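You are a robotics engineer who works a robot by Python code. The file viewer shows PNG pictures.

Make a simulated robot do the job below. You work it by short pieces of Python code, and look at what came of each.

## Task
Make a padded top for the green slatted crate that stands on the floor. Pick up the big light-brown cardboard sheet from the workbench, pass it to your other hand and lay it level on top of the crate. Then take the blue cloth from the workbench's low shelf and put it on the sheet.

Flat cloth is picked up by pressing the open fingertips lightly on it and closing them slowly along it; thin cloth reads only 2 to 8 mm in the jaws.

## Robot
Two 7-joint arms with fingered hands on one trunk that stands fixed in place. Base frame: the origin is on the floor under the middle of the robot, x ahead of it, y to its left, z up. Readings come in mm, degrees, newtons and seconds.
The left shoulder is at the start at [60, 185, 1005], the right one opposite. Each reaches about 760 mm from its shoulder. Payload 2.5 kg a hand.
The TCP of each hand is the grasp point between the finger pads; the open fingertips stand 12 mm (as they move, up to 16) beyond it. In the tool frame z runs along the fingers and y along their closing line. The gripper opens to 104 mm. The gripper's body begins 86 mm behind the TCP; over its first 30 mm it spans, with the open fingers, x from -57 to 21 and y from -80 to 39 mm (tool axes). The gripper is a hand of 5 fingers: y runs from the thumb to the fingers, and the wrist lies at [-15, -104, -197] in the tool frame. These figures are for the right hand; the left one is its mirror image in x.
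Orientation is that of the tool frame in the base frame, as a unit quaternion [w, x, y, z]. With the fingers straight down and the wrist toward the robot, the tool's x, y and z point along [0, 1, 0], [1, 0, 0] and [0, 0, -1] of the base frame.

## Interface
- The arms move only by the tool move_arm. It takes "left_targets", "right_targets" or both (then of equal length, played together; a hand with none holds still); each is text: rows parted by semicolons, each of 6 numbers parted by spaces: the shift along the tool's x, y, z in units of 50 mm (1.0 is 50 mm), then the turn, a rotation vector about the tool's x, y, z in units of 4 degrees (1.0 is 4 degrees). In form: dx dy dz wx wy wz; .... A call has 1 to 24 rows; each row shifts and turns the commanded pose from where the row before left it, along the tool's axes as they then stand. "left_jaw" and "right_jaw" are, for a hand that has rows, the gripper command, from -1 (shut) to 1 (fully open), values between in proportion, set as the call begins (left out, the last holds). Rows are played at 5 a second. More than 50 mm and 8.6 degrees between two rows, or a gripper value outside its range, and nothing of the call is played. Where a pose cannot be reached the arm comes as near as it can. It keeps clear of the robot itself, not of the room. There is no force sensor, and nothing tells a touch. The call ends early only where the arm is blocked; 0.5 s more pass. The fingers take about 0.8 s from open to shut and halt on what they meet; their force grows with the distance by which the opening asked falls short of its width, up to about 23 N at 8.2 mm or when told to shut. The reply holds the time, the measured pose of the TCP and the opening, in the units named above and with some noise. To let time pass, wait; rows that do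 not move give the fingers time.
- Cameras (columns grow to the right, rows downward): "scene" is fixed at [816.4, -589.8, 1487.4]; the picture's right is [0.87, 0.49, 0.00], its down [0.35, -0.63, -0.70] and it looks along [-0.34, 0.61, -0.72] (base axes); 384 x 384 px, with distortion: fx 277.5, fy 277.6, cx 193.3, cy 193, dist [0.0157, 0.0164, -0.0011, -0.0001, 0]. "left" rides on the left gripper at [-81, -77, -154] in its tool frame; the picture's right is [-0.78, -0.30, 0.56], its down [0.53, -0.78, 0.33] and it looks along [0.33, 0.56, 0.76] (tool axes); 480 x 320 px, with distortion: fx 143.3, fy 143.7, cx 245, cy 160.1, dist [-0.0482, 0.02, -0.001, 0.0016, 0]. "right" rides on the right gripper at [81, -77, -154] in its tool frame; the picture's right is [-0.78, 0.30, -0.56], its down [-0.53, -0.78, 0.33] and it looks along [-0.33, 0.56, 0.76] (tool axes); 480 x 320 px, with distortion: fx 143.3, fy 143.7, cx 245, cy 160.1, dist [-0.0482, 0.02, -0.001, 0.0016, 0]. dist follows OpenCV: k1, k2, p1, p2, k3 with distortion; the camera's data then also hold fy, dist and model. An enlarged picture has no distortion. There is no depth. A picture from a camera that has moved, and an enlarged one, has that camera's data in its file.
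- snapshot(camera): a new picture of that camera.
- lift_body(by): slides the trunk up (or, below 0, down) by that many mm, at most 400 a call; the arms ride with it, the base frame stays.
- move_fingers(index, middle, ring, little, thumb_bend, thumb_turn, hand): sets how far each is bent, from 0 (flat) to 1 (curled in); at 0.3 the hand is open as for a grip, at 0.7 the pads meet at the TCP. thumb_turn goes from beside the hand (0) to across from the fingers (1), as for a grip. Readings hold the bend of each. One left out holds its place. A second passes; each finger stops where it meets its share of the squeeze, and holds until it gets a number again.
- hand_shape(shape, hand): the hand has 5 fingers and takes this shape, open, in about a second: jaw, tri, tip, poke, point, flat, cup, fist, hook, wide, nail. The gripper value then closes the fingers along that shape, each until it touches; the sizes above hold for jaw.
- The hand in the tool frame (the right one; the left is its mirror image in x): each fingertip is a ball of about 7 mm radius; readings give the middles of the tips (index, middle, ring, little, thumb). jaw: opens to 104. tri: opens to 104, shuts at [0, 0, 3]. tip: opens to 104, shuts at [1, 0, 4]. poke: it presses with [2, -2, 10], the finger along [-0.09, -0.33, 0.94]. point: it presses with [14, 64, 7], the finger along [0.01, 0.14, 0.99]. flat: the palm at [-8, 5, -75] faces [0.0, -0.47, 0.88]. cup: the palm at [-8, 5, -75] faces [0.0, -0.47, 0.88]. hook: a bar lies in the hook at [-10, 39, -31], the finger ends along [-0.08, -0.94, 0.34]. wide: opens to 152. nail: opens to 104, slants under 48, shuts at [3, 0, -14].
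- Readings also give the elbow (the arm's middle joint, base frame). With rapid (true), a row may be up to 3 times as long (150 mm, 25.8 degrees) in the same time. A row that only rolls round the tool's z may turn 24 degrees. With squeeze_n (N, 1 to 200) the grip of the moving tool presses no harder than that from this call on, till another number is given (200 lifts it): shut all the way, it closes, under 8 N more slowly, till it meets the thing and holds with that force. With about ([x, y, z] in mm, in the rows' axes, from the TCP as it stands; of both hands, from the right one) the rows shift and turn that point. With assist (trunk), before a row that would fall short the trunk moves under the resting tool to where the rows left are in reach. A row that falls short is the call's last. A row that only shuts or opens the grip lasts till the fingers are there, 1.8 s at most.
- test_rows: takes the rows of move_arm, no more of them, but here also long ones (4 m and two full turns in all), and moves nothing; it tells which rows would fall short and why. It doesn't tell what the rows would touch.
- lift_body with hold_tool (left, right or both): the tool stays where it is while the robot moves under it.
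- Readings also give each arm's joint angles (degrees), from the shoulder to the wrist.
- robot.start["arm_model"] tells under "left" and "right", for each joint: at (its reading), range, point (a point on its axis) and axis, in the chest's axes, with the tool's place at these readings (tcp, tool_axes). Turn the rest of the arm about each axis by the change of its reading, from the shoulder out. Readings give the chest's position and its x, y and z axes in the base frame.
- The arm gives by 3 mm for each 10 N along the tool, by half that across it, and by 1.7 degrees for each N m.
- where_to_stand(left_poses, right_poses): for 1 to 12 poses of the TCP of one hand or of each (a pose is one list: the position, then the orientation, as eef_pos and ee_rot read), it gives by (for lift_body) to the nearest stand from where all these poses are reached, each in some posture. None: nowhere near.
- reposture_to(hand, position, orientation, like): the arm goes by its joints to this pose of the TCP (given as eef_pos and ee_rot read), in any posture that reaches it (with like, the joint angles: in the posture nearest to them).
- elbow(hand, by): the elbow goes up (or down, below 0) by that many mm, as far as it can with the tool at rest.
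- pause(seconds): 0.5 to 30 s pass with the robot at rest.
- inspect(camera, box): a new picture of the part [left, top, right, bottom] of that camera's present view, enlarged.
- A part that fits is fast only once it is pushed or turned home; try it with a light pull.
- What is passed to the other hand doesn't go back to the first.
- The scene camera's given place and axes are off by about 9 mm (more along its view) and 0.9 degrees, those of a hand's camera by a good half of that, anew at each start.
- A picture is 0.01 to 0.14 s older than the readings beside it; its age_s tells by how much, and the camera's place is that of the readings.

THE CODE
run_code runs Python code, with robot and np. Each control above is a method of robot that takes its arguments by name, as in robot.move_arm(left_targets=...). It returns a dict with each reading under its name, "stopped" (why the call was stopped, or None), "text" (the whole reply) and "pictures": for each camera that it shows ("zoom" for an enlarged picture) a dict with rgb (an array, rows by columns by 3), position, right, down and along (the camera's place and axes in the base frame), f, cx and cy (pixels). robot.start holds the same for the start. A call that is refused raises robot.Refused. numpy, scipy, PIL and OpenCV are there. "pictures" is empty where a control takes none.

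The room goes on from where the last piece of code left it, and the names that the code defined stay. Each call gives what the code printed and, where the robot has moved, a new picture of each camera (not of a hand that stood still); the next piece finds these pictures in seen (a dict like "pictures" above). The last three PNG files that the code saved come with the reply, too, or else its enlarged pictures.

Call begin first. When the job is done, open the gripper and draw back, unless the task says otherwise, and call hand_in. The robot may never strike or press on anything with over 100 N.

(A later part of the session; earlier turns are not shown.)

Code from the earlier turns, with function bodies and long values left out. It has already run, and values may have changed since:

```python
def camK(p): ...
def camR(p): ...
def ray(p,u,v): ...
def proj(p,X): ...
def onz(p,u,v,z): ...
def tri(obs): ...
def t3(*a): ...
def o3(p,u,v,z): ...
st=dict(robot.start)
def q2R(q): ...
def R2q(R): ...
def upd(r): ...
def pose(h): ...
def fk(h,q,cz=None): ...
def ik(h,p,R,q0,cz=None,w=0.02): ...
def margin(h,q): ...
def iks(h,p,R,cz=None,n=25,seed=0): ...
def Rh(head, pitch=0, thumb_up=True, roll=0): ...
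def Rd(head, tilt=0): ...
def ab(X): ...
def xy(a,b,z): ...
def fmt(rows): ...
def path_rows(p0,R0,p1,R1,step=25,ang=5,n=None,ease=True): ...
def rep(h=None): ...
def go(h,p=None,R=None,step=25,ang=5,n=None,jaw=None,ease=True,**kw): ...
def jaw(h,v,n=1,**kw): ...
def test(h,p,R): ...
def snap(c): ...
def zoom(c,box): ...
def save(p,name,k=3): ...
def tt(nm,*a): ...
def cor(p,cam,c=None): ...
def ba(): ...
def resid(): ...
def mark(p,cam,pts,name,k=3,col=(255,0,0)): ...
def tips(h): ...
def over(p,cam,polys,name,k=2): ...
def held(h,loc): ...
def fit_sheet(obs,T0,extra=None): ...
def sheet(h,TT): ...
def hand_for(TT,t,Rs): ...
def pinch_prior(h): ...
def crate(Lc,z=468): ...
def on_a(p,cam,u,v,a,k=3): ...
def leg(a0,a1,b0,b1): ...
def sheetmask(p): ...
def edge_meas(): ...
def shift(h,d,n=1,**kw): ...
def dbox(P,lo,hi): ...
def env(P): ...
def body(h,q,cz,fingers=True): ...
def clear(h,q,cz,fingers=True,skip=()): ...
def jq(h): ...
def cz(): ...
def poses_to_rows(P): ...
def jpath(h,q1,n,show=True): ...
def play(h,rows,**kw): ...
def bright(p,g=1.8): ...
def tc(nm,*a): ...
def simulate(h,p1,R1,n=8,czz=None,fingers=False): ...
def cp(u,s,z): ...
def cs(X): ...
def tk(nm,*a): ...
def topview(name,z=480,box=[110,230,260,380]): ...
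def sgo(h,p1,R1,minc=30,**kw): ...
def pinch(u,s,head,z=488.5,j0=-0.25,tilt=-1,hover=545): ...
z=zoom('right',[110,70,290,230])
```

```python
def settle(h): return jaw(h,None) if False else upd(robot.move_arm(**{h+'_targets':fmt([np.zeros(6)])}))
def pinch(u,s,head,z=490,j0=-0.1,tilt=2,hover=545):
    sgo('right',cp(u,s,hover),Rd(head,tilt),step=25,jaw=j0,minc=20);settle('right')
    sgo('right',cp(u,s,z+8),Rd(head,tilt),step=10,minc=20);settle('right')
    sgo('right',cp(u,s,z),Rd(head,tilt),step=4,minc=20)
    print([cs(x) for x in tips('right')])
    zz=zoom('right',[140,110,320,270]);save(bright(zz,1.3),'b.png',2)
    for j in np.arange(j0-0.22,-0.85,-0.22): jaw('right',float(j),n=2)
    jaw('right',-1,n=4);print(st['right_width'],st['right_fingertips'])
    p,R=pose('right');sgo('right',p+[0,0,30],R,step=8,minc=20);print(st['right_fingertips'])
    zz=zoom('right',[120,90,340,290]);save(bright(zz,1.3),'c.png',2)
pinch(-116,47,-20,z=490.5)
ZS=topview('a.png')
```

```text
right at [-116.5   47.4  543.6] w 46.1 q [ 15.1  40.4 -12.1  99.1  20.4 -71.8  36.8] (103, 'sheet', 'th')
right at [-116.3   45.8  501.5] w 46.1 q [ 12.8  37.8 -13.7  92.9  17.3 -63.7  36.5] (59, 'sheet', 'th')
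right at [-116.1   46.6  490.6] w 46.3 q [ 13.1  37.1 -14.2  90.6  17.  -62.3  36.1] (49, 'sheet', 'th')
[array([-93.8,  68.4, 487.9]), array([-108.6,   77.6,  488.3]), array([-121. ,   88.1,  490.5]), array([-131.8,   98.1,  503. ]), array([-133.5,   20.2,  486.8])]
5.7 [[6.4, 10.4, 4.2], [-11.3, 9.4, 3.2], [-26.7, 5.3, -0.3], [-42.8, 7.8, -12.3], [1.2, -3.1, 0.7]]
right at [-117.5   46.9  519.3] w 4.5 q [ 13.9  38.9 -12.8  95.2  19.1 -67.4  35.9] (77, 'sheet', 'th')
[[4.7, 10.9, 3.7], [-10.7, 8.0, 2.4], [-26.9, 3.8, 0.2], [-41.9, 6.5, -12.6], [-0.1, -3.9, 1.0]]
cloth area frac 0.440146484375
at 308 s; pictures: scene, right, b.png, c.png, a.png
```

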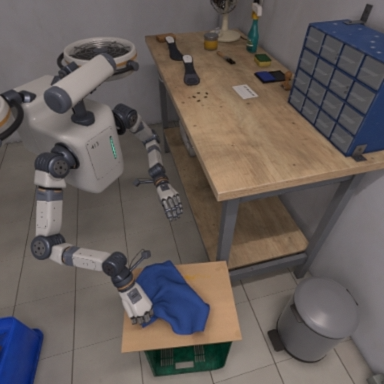

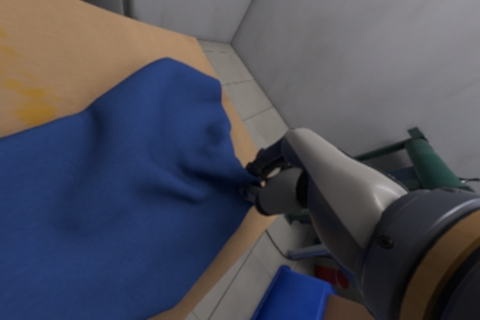

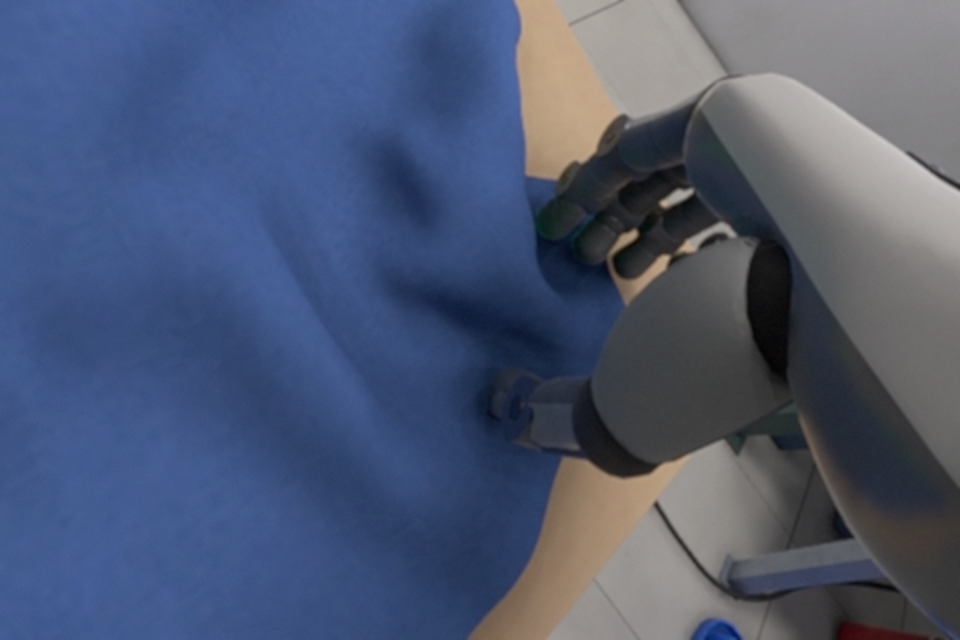

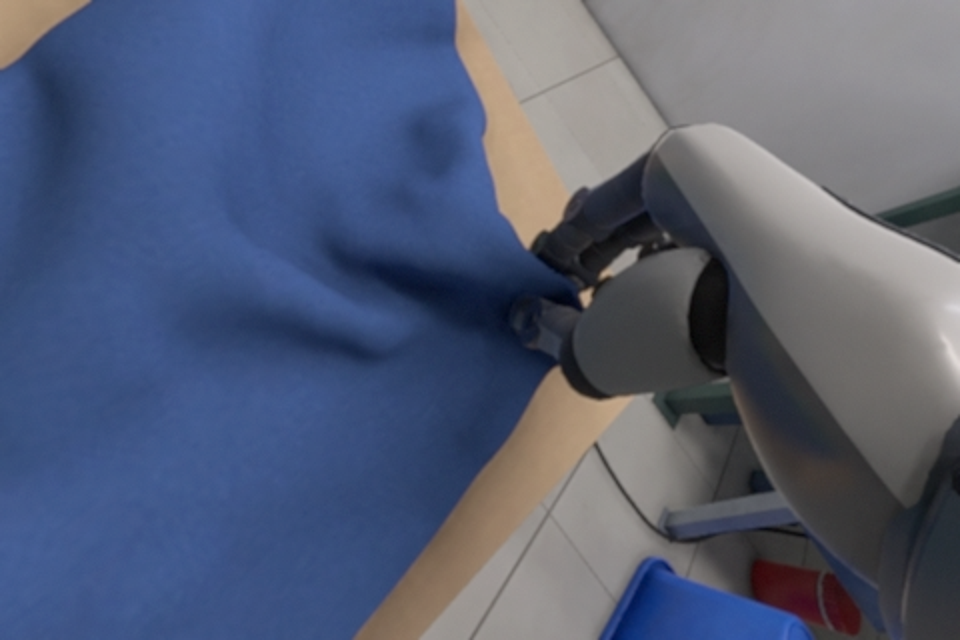

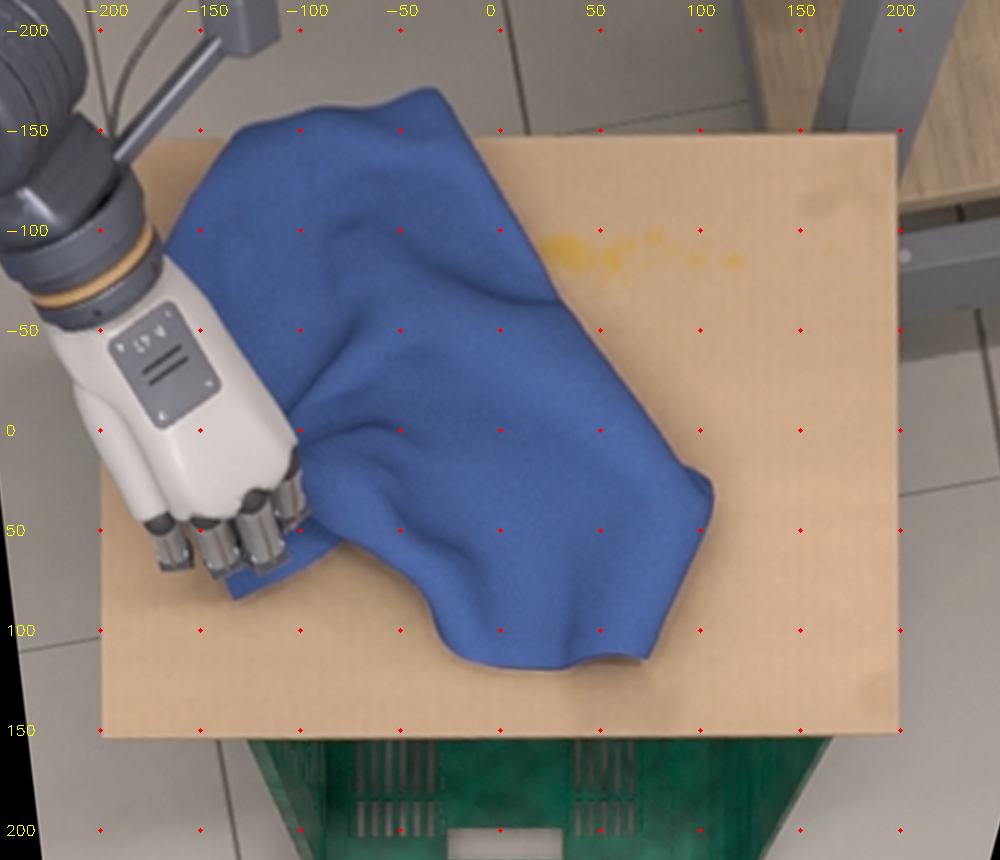

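```python
sgo('right',cp(-132,105,515),Rd(-35,8),step=10,ang=3)
sgo('right',cp(-130,98,498),Rd(-35,5),step=6)
jaw('right',-0.2,n=4)
p,R=pose('right');sgo('right',p+[0,0,70],R,step=15)
sgo('right',cp(-220,60,630),Rd(20,5),step=25,ang=6)
ZS=topview('a.png')
z=zoom('right',[110,70,290,230]);save(bright(z,1.3),'b.png',2)
z=zoom('left',[240,90,380,230]);save(bright(z,1.3),'c.png',2)
```

```text
right at [-131.2  104.9  514.1] w 4.1 q [ 15.6  35.2 -10.   87.1   5.4 -64.   46.9] (68, 'sheet', 'th')
right at [-129.5   98.   497.6] w 4.1 q [ 17.   34.1 -10.9  83.8   7.2 -64.5  45.4] (54, 'sheet', 'th')
right at [-130.1   96.6  569.6] w 41.9 q [ 20.6  38.5  -9.3  93.7  12.5 -76.9  43.7] (126, 'sheet', 'th')
right at [-219.5   59.9  629.8] w 41.9 q [-11.6  61.6  23.3 100.2  79.5 -64.2 -23.6] (192, 'sheet', 'kn')
cloth area frac 0.5713330078125
at 317 s; pictures: scene, right, a.png, b.png, c.png
```

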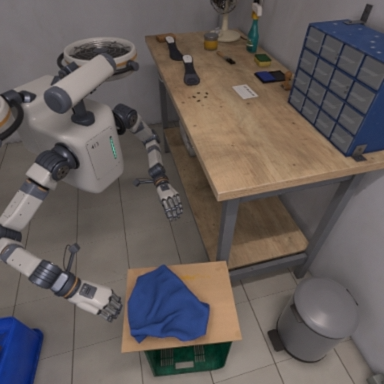

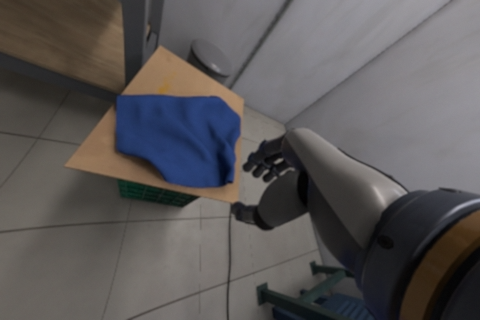

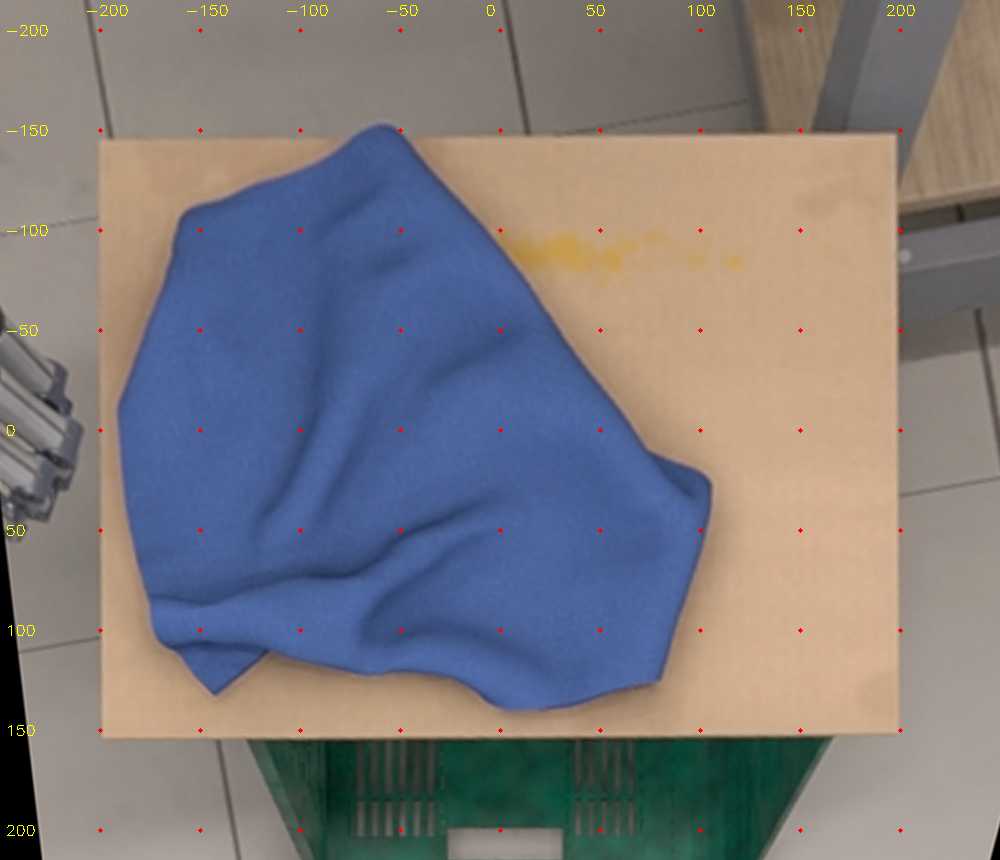

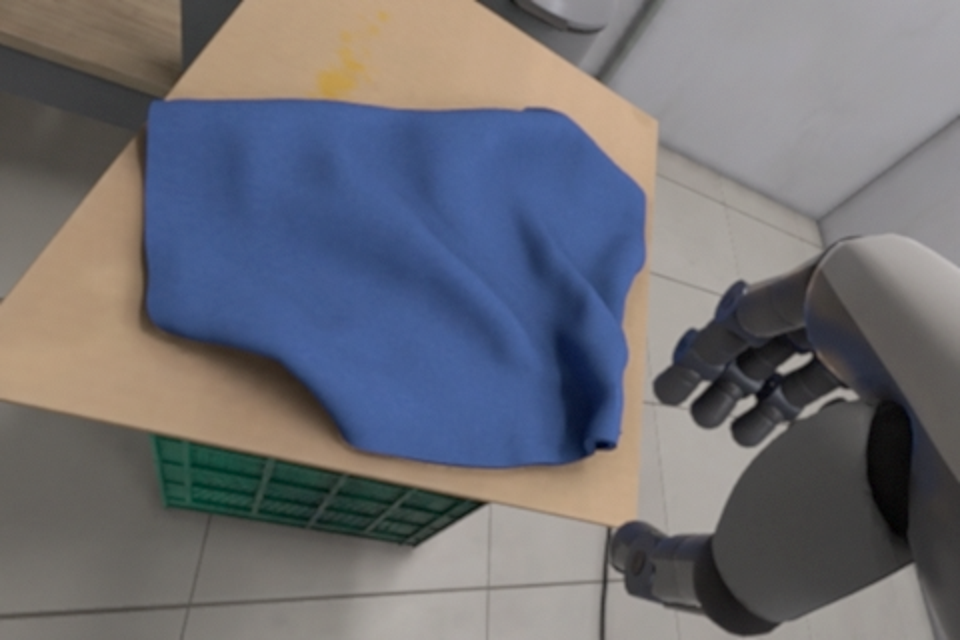

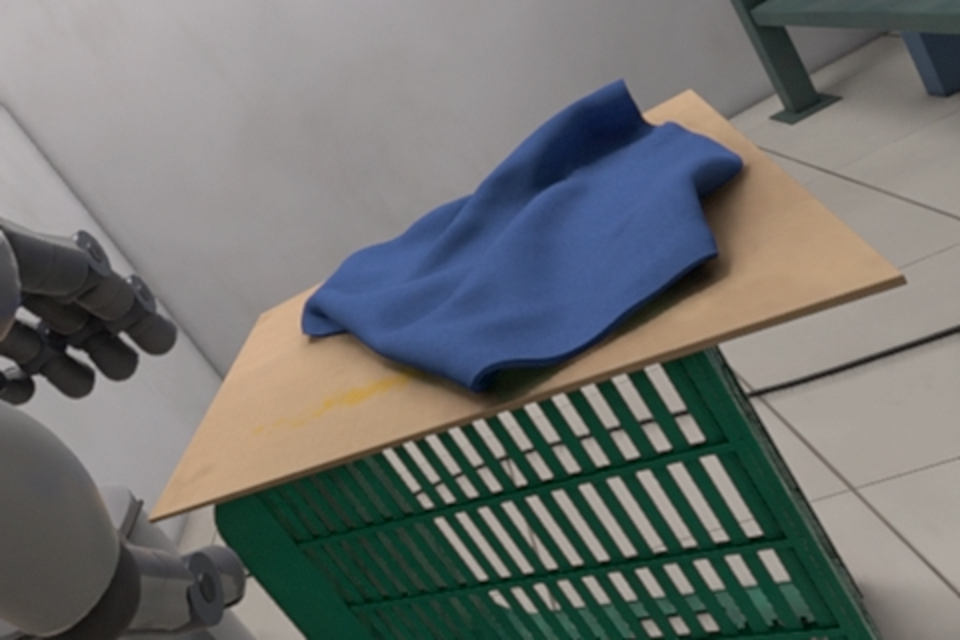

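```python
r=upd(robot.lift_body(by=-120,hold_tool='both'));rep();print(clear('left',jq('left'),cz()),clear('right',jq('right'),cz()))
sgo('right',cp(-20,-15,590),Rd(55,3),step=30)
pinch(2,-22,62,z=495,j0=-0.1,tilt=2)
ZS=topview('a.png')
```

```text
left p [374.9  16.  600. ] z [0.526, -0.406, -0.747] y [0.591, -0.457, 0.665] w 60.0 q [  3.3  46.  -38.4 142.8  -1.1 -37.4  38.6] elb [87.2, 369.2, 610.0]
right p [ 417.3 -397.   629.6] z [0.09, 0.027, -0.996] y [0.936, 0.34, 0.094] w 41.9 q [ -8.8  70.2  29.1 102.1  85.8 -71.7 -17.3] elb [67.5, -440.0, 723.0]
chest 806.9 stopped None t 319.4
(115, 'drawer', 'upper') (148, 'sheet', 'tip')
right at [-21.1 -14.5 589.1] w 41.9 q [ 54.7  41.6 -30.6  74.   80.1 -81.6 -40.2] (148, 'sheet', 'th')
right at [  2.5 -23.2 543.8] w 45.5 q [ 55.8  34.7 -33.7  62.6  79.2 -79.7 -52.4] (104, 'sheet', 'th')
right at [  3.  -20.4 503.2] w 45.7 q [ 52.5  33.1 -33.7  58.4  78.7 -75.7 -57.5] (62, 'sheet', 'th')
right at [  2.3 -21.7 495.5] w 45.7 q [ 52.2  32.6 -34.   57.5  78.4 -75.3 -58. ] (55, 'sheet', 'th')
[array([ 26.2, -40.6, 492.8]), array([ 33.8, -25.4, 492.3]), array([ 43.1, -11.5, 496.1]), array([ 50.6,   0.7, 508.5]), array([-25.3,  -7.8, 491. ])]
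6.1 [[3.7, 10.4, 3.6], [-11.2, 9.5, 3.0], [-27.9, 5.8, -0.3], [-41.6, 6.9, -12.2], [0.6, -4.5, 0.8]]
right at [  1.1 -20.8 524.9] w 5.7 q [ 54.2  34.  -33.4  60.9  78.5 -78.4 -54.4] (85, 'sheet', 'th')
[[3.7, 10.4, 3.6], [-11.2, 9.5, 3.0], [-28.3, 3.8, 0.6], [-41.6, 6.9, -12.2], [0.6, -4.5, 0.8]]
cloth area frac 0.396513671875
at 332 s; pictures: scene, right, b.png, c.png, a.png
```

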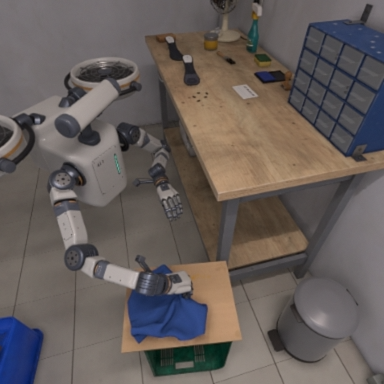

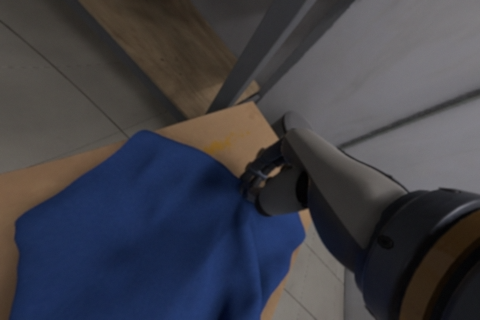

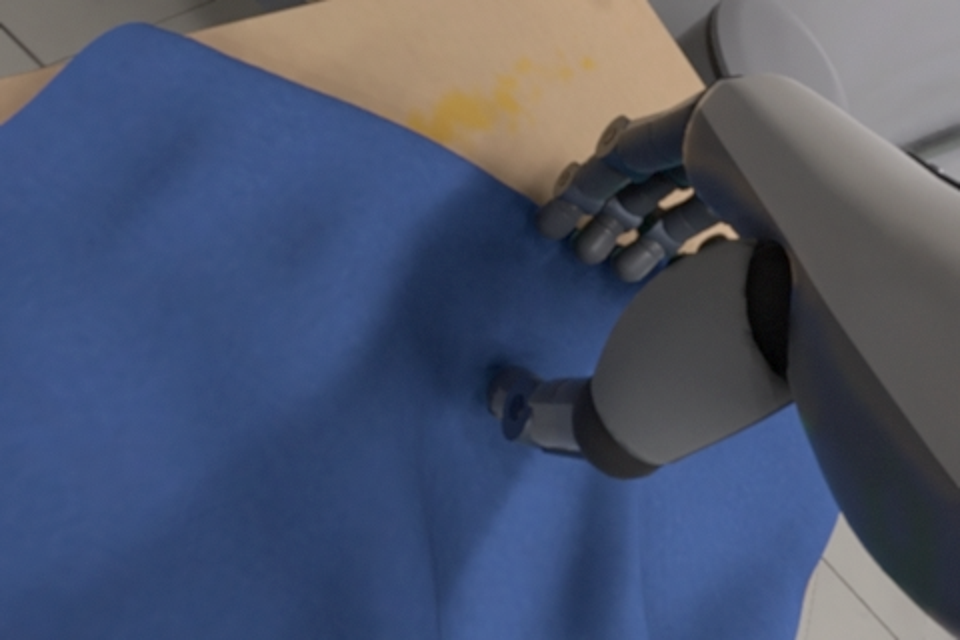

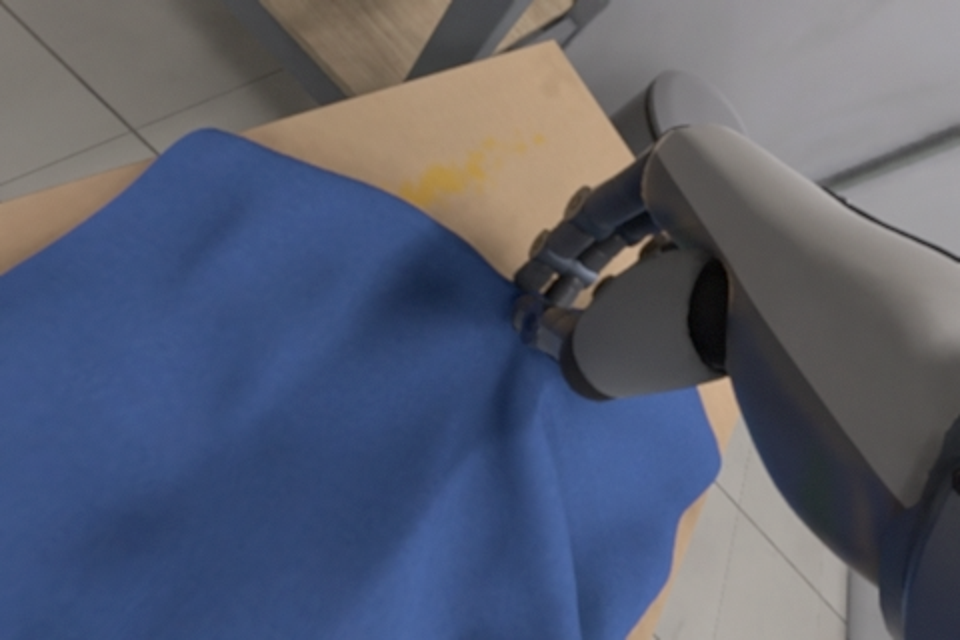

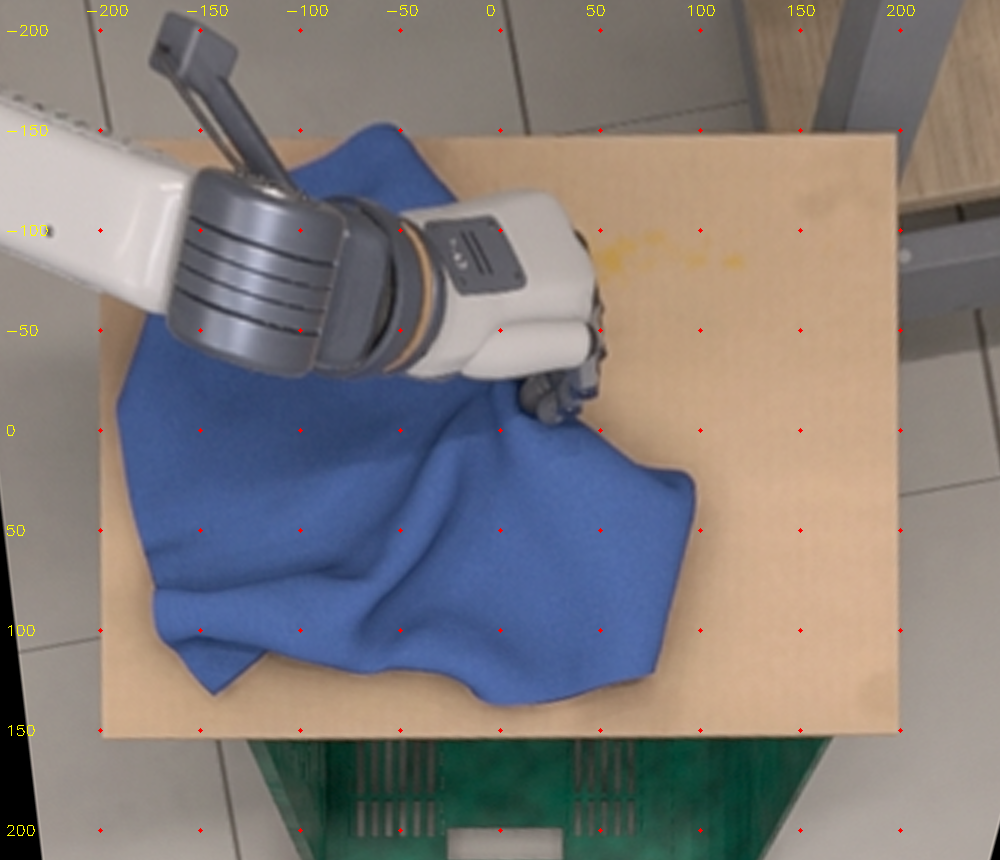

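```python
sgo('right',cp(55,-40,615),Rd(62,40),step=10,ang=4)
ZS=topview('a.png')
z=zoom('right',[90,70,370,290]);save(bright(z,1.3),'b.png',2)
z=zoom('left',[220,50,400,230]);save(bright(z,1.3),'c.png',2)
```

```text
right at [ 55.1 -41.6 615.8] w 2.7 q [ 46.7  29.8 -14.2  59.  102.2 -70.8 -71.1] (142, 'sheet', 'th')
cloth area frac 0.23513916015625
at 335 s; pictures: scene, right, a.png, b.png, c.png
```

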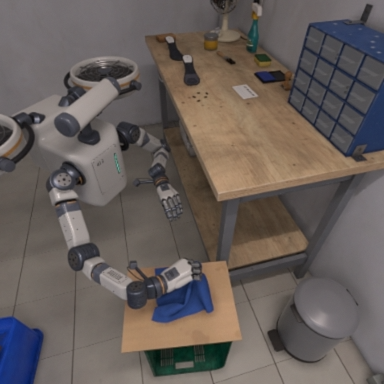

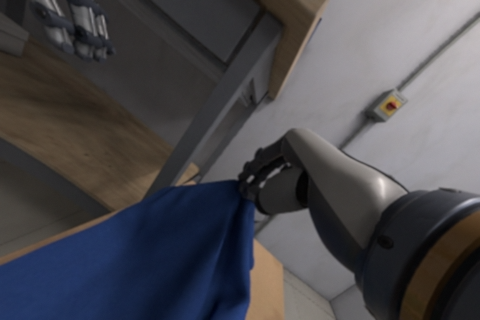

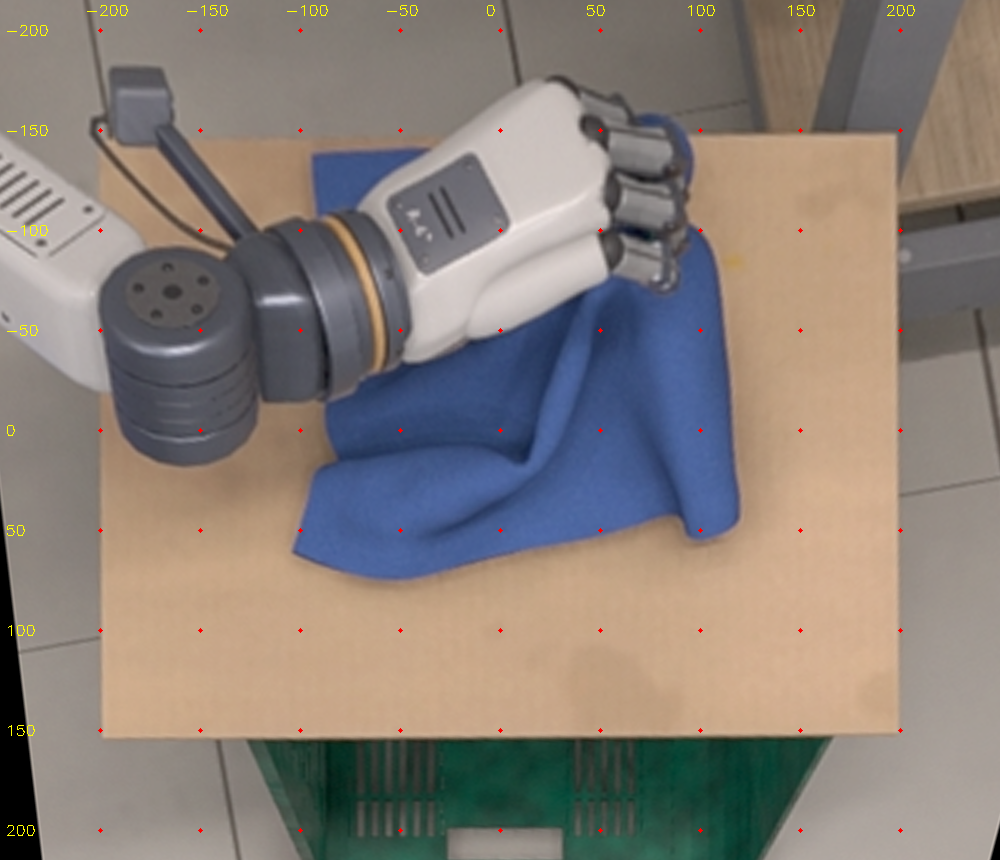

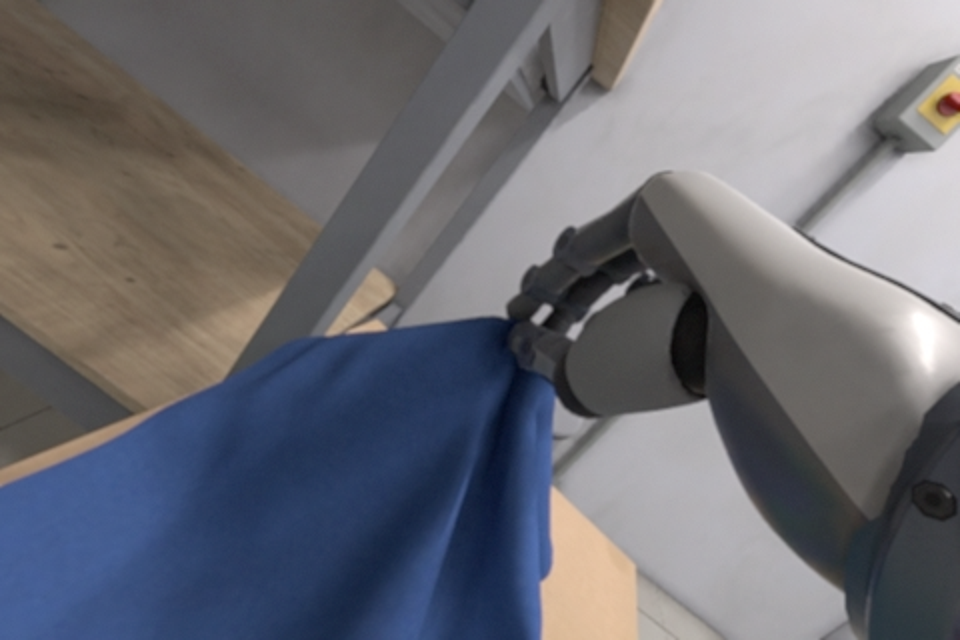

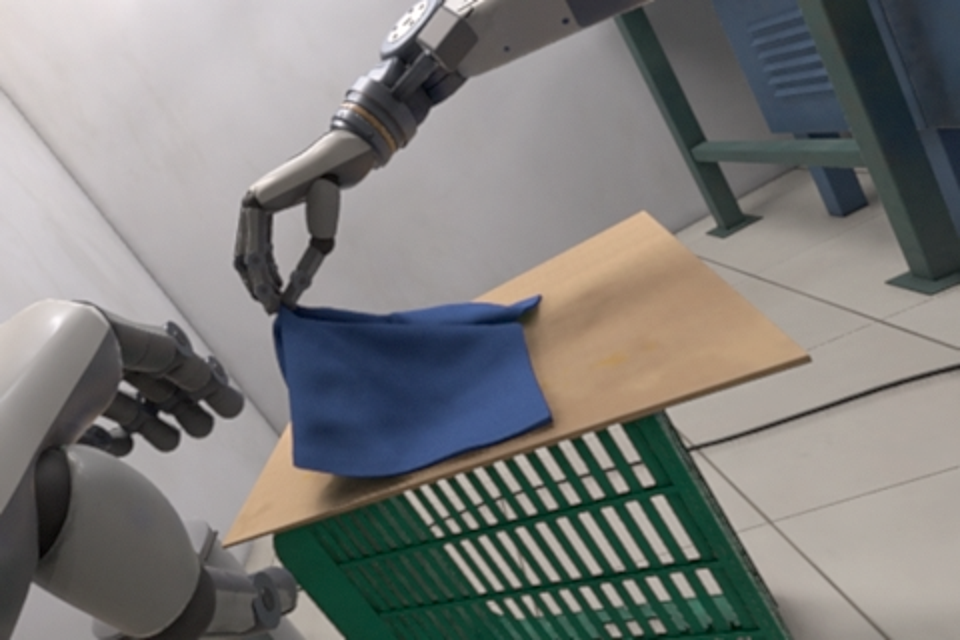

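```python
sgo('right',cp(90,-45,615),Rd(50,45),step=10,ang=4)
sgo('right',cp(75,-35,585),Rd(45,45),step=8,ang=4)
z=zoom('scene',[150,235,250,335]);save(bright(z,1.3),'b.png',2)
sgo('right',cp(25,-10,550),Rd(45,35),step=8,ang=4)
ZS=topview('a.png')
z=zoom('left',[220,70,380,230]);save(bright(z,1.3),'c.png',2)
```

```text
right at [ 91.1 -45.3 614.9] w 2.8 q [ 39.4  26.2 -12.2  68.6  97.2 -53.6 -64.5] (128, 'sheet', 'fore')
right at [ 74.7 -34.3 583.8] w 2.8 q [ 32.7  27.2 -10.2  72.5  95.8 -48.8 -65.4] (107, 'sheet', 'th')
right at [ 26.   -9.2 551.9] w 2.6 q [ 30.2  34.2 -10.4  72.9  94.2 -53.9 -62.1] (83, 'sheet', 'th')
cloth area frac 0.2608203125
at 341 s; pictures: scene, right, b.png, a.png, c.png
```

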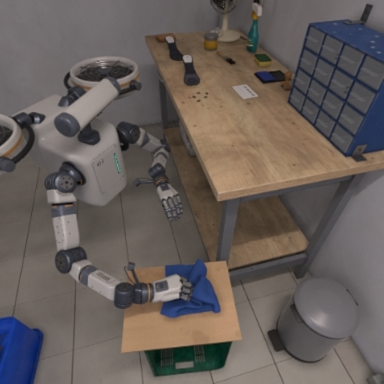

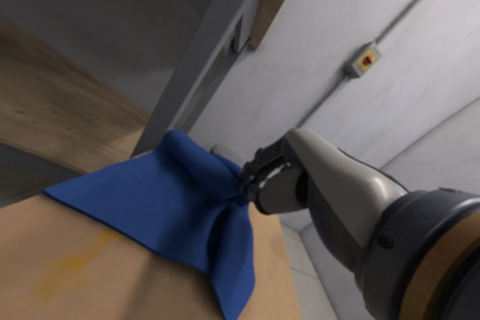

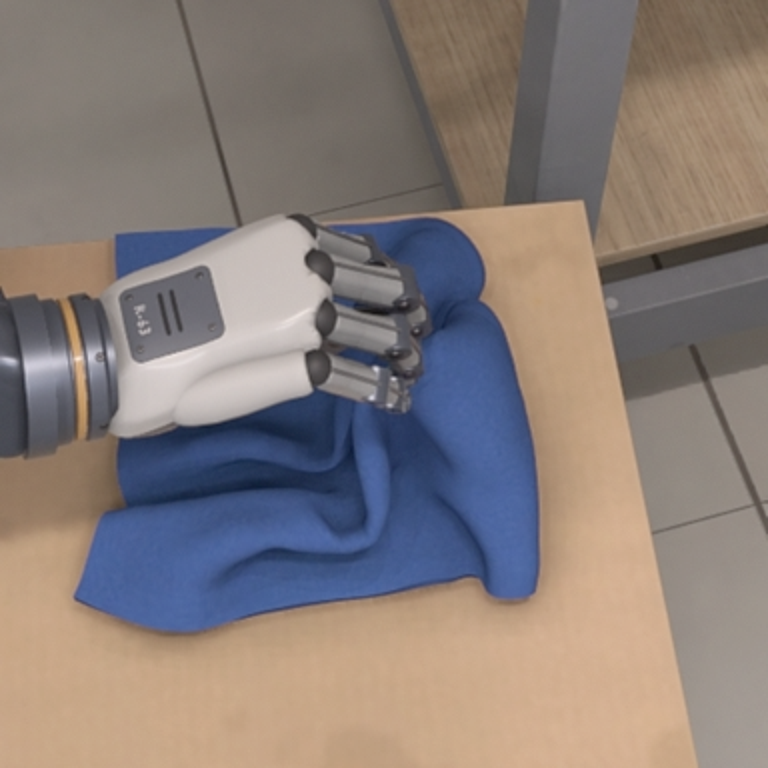

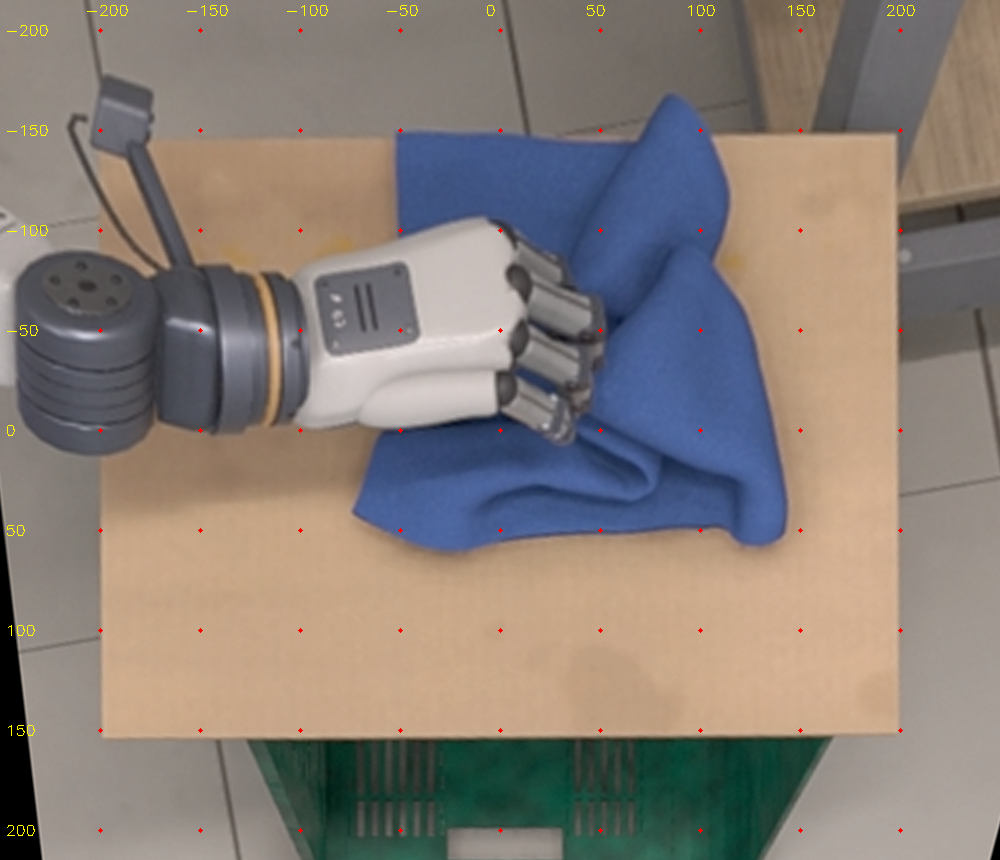

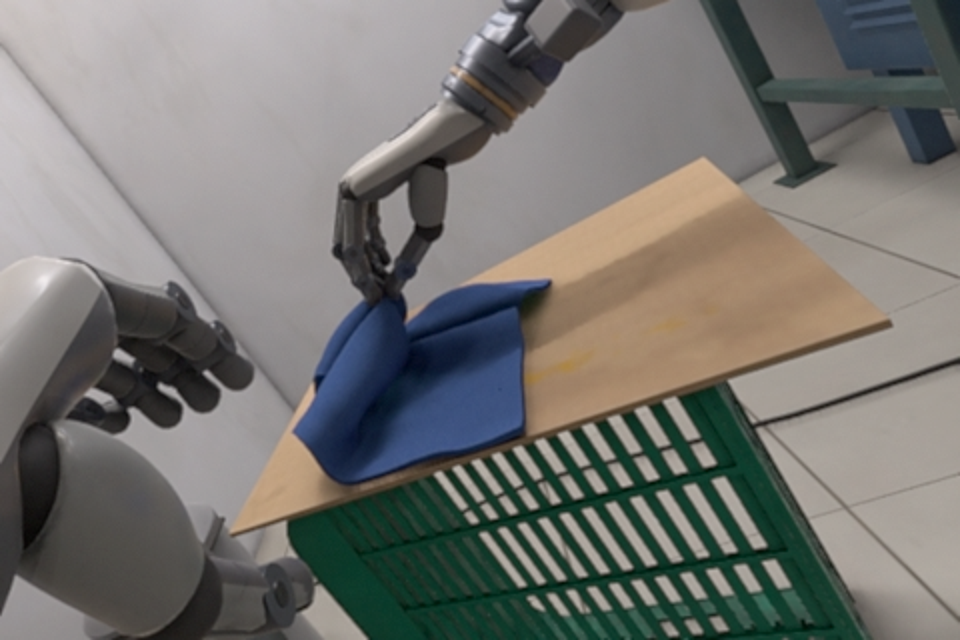

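```python
sgo('right',cp(-45,35,555),Rd(45,20),step=10,ang=4)
ZS=topview('a.png')
z=zoom('left',[220,70,380,230]);save(bright(z,1.3),'c.png',2)
z=zoom('scene',[150,245,240,335]);save(bright(z,1.3),'b.png',2)
```

```text
right at [-45.4  34.4 553.9] w 2.2 q [ 34.6  45.6 -13.5  72.8  89.7 -65.5 -53.1] (101, 'sheet', 'th')
cloth area frac 0.21450927734375
at 344 s; pictures: scene, right, a.png, c.png, b.png
```

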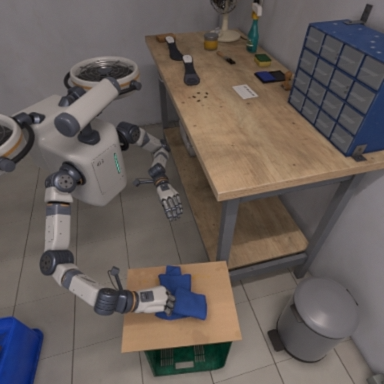

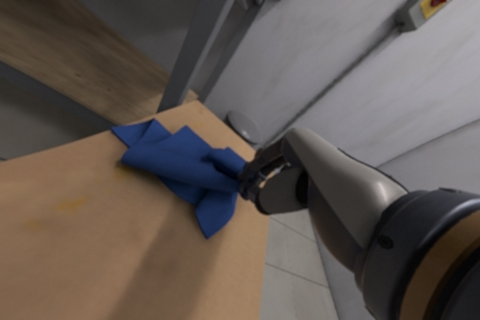

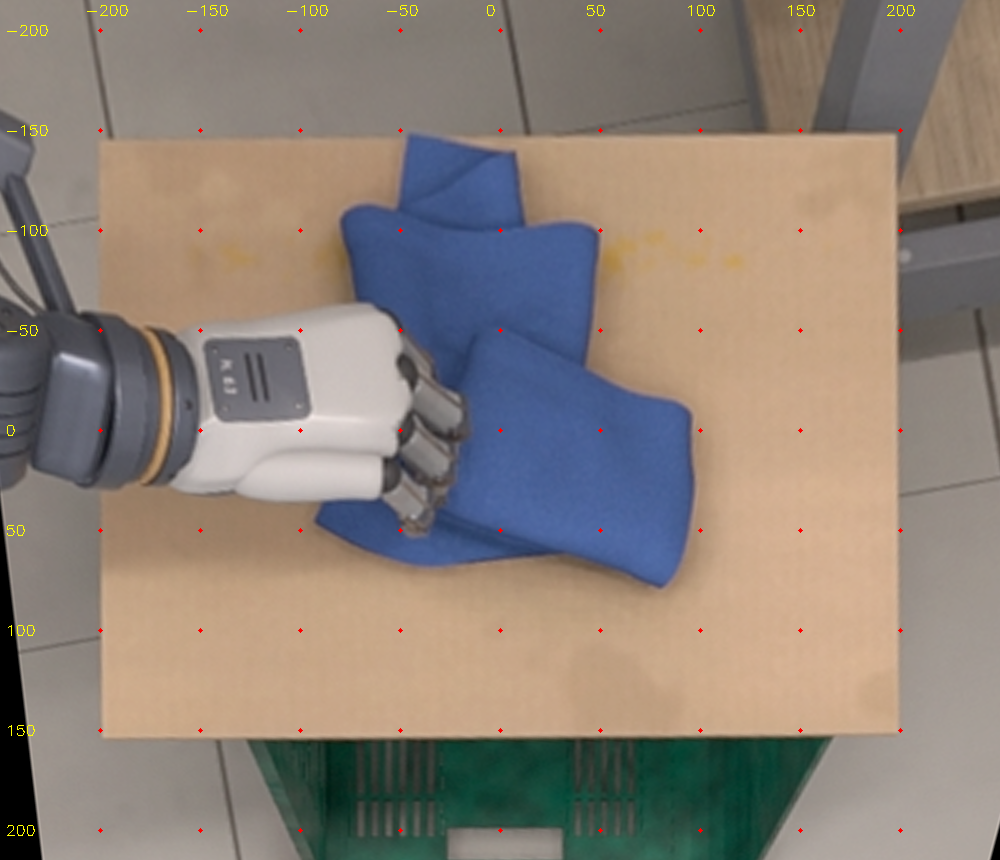

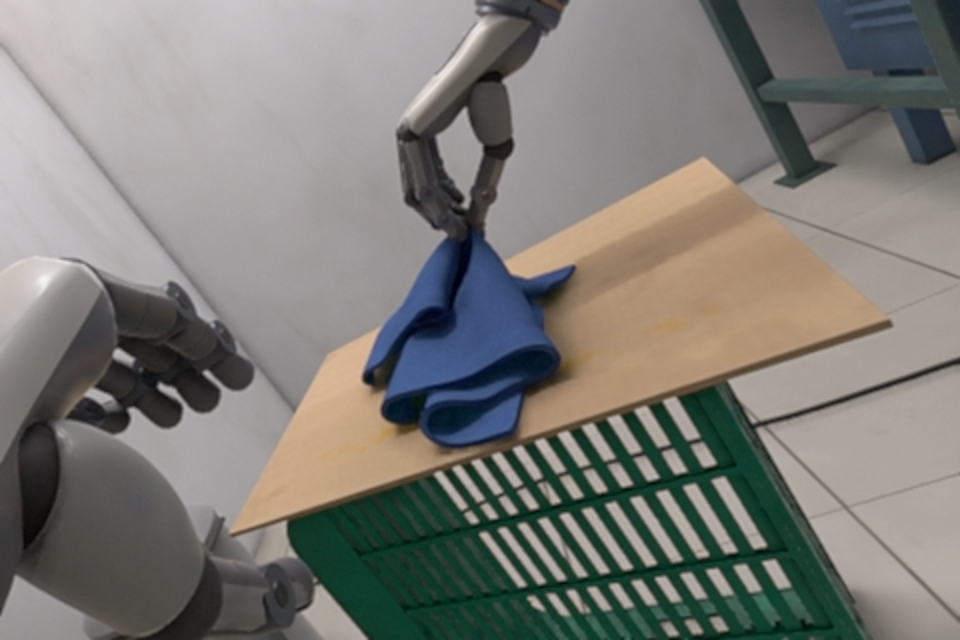

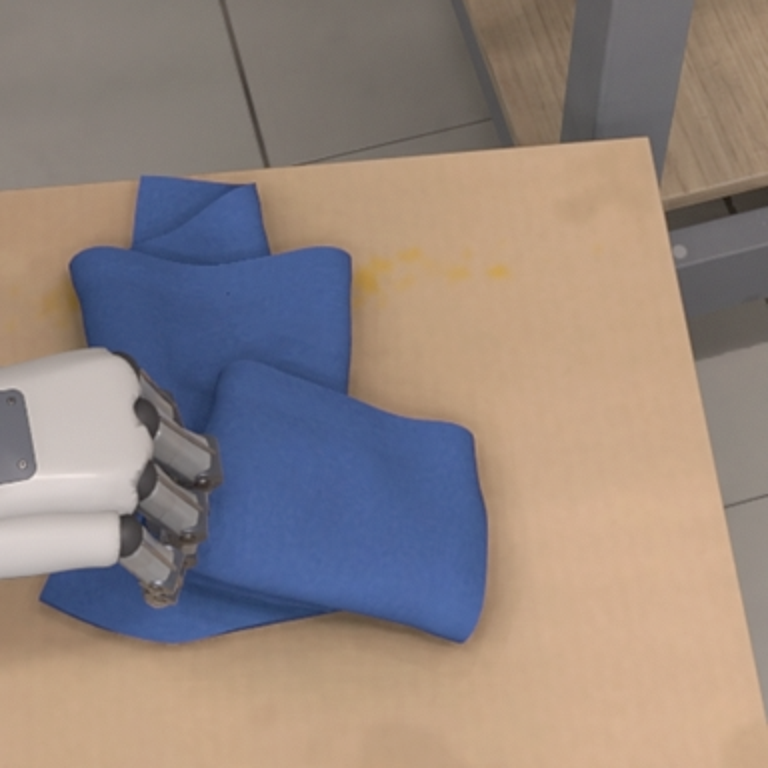

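```python
sgo('right',cp(40,-10,610),Rd(45,35),step=12,ang=4)
sgo('right',cp(70,-20,690),Rd(40,45),step=10,ang=4)
print(st['right_fingertips'])
z=zoom('scene',[140,230,250,340]);save(bright(z,1.3),'a.png',3)
z=zoom('left',[200,40,380,230]);save(bright(z,1.3),'c.png',2)
z=snap('right');save(bright(z,1.3),'b.png',2)
```

```text
right at [ 37.9  -9.4 611.2] w 2.1 q [ 37.1  36.9 -13.7  77.5  90.5 -54.8 -50.3] (141, 'sheet', 'th')
right at [ 71.1 -23.2 690. ] w 2.1 q [ 40.4  34.7 -13.   84.8  84.6 -47.6 -38.3] (147, 'top', 'kn')
[[8.9, 10.4, 4.7], [-11.4, 8.4, 4.0], [-27.9, 1.9, 0.3], [-42.9, 5.6, -11.9], [0.8, -1.7, -0.4]]
at 351 s; pictures: scene, right, a.png, c.png, b.png
```

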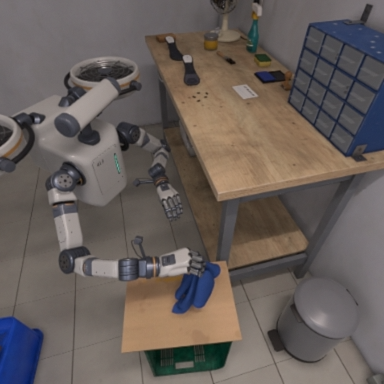

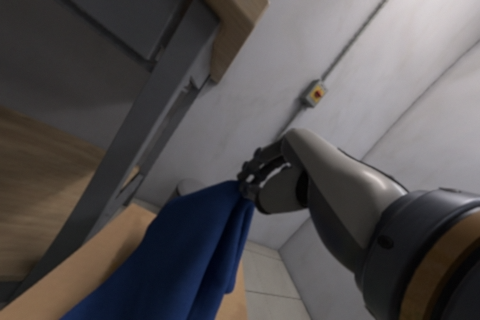

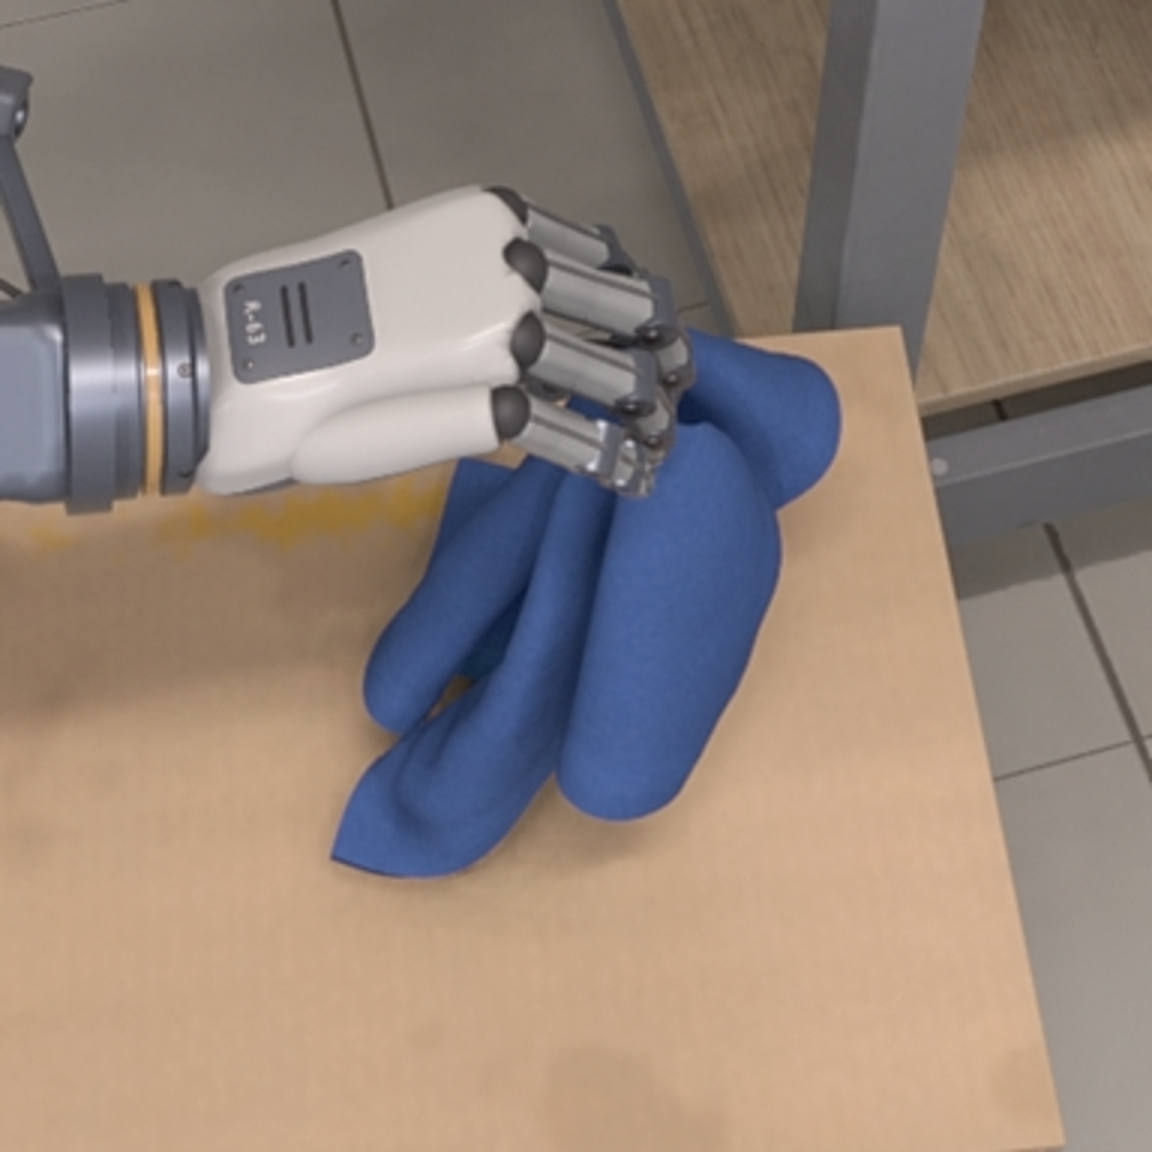

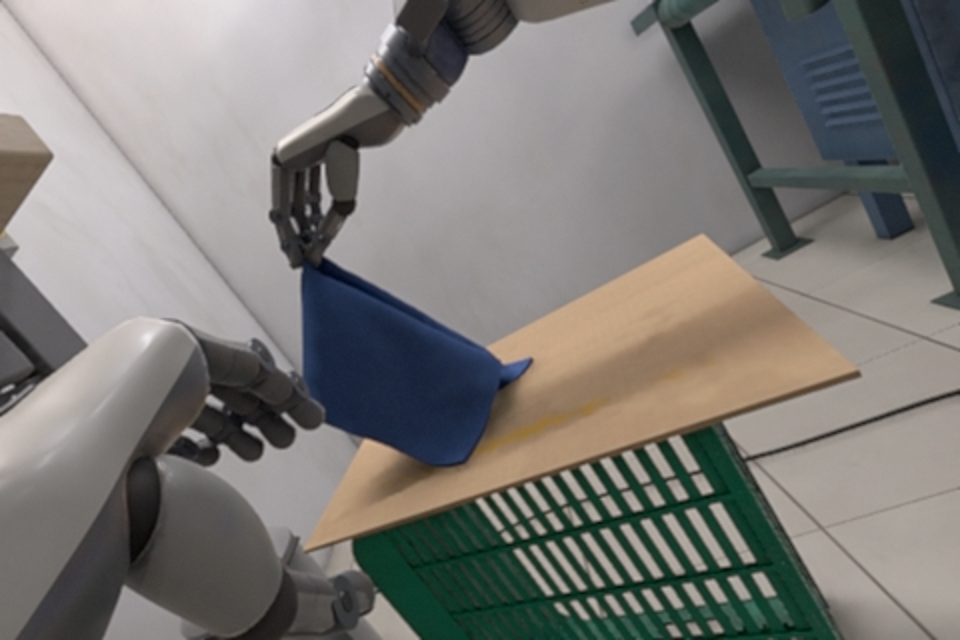

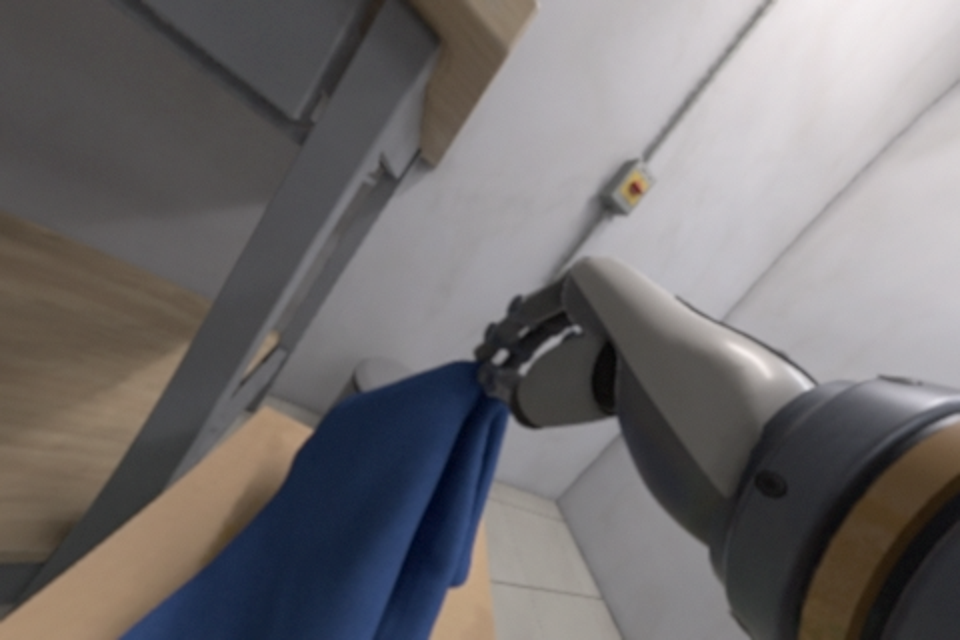

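```python
sgo('right',cp(50,0,790),Rd(40,45),step=16,ang=4)
sgo('right',cp(-85,80,790),Rd(45,45),step=16,ang=4)
print(st['right_fingertips'])
z=zoom('scene',[95,250,225,380]);save(bright(z,1.3),'a.png',3)
z=zoom('left',[200,0,420,220]);save(bright(z,1.3),'c.png',2)
```

```text
right at [ 49.6   1.8 789.6] w 2.1 q [ 54.2  39.2 -12.6  82.9  84.8 -57.1 -29.4] (140, 'top', 'kn')
right at [-82.3  79.5 790.9] w 2.1 q [ 51.6  51.4   2.4  66.8 105.1 -78.2 -51.1] (250, 'sheet', 'upper')
[[8.9, 10.4, 4.7], [-11.4, 8.4, 4.0], [-27.9, 1.9, 0.3], [-42.9, 5.6, -11.9], [0.8, -1.7, -0.4]]
at 357 s; pictures: scene, right, a.png, c.png
```

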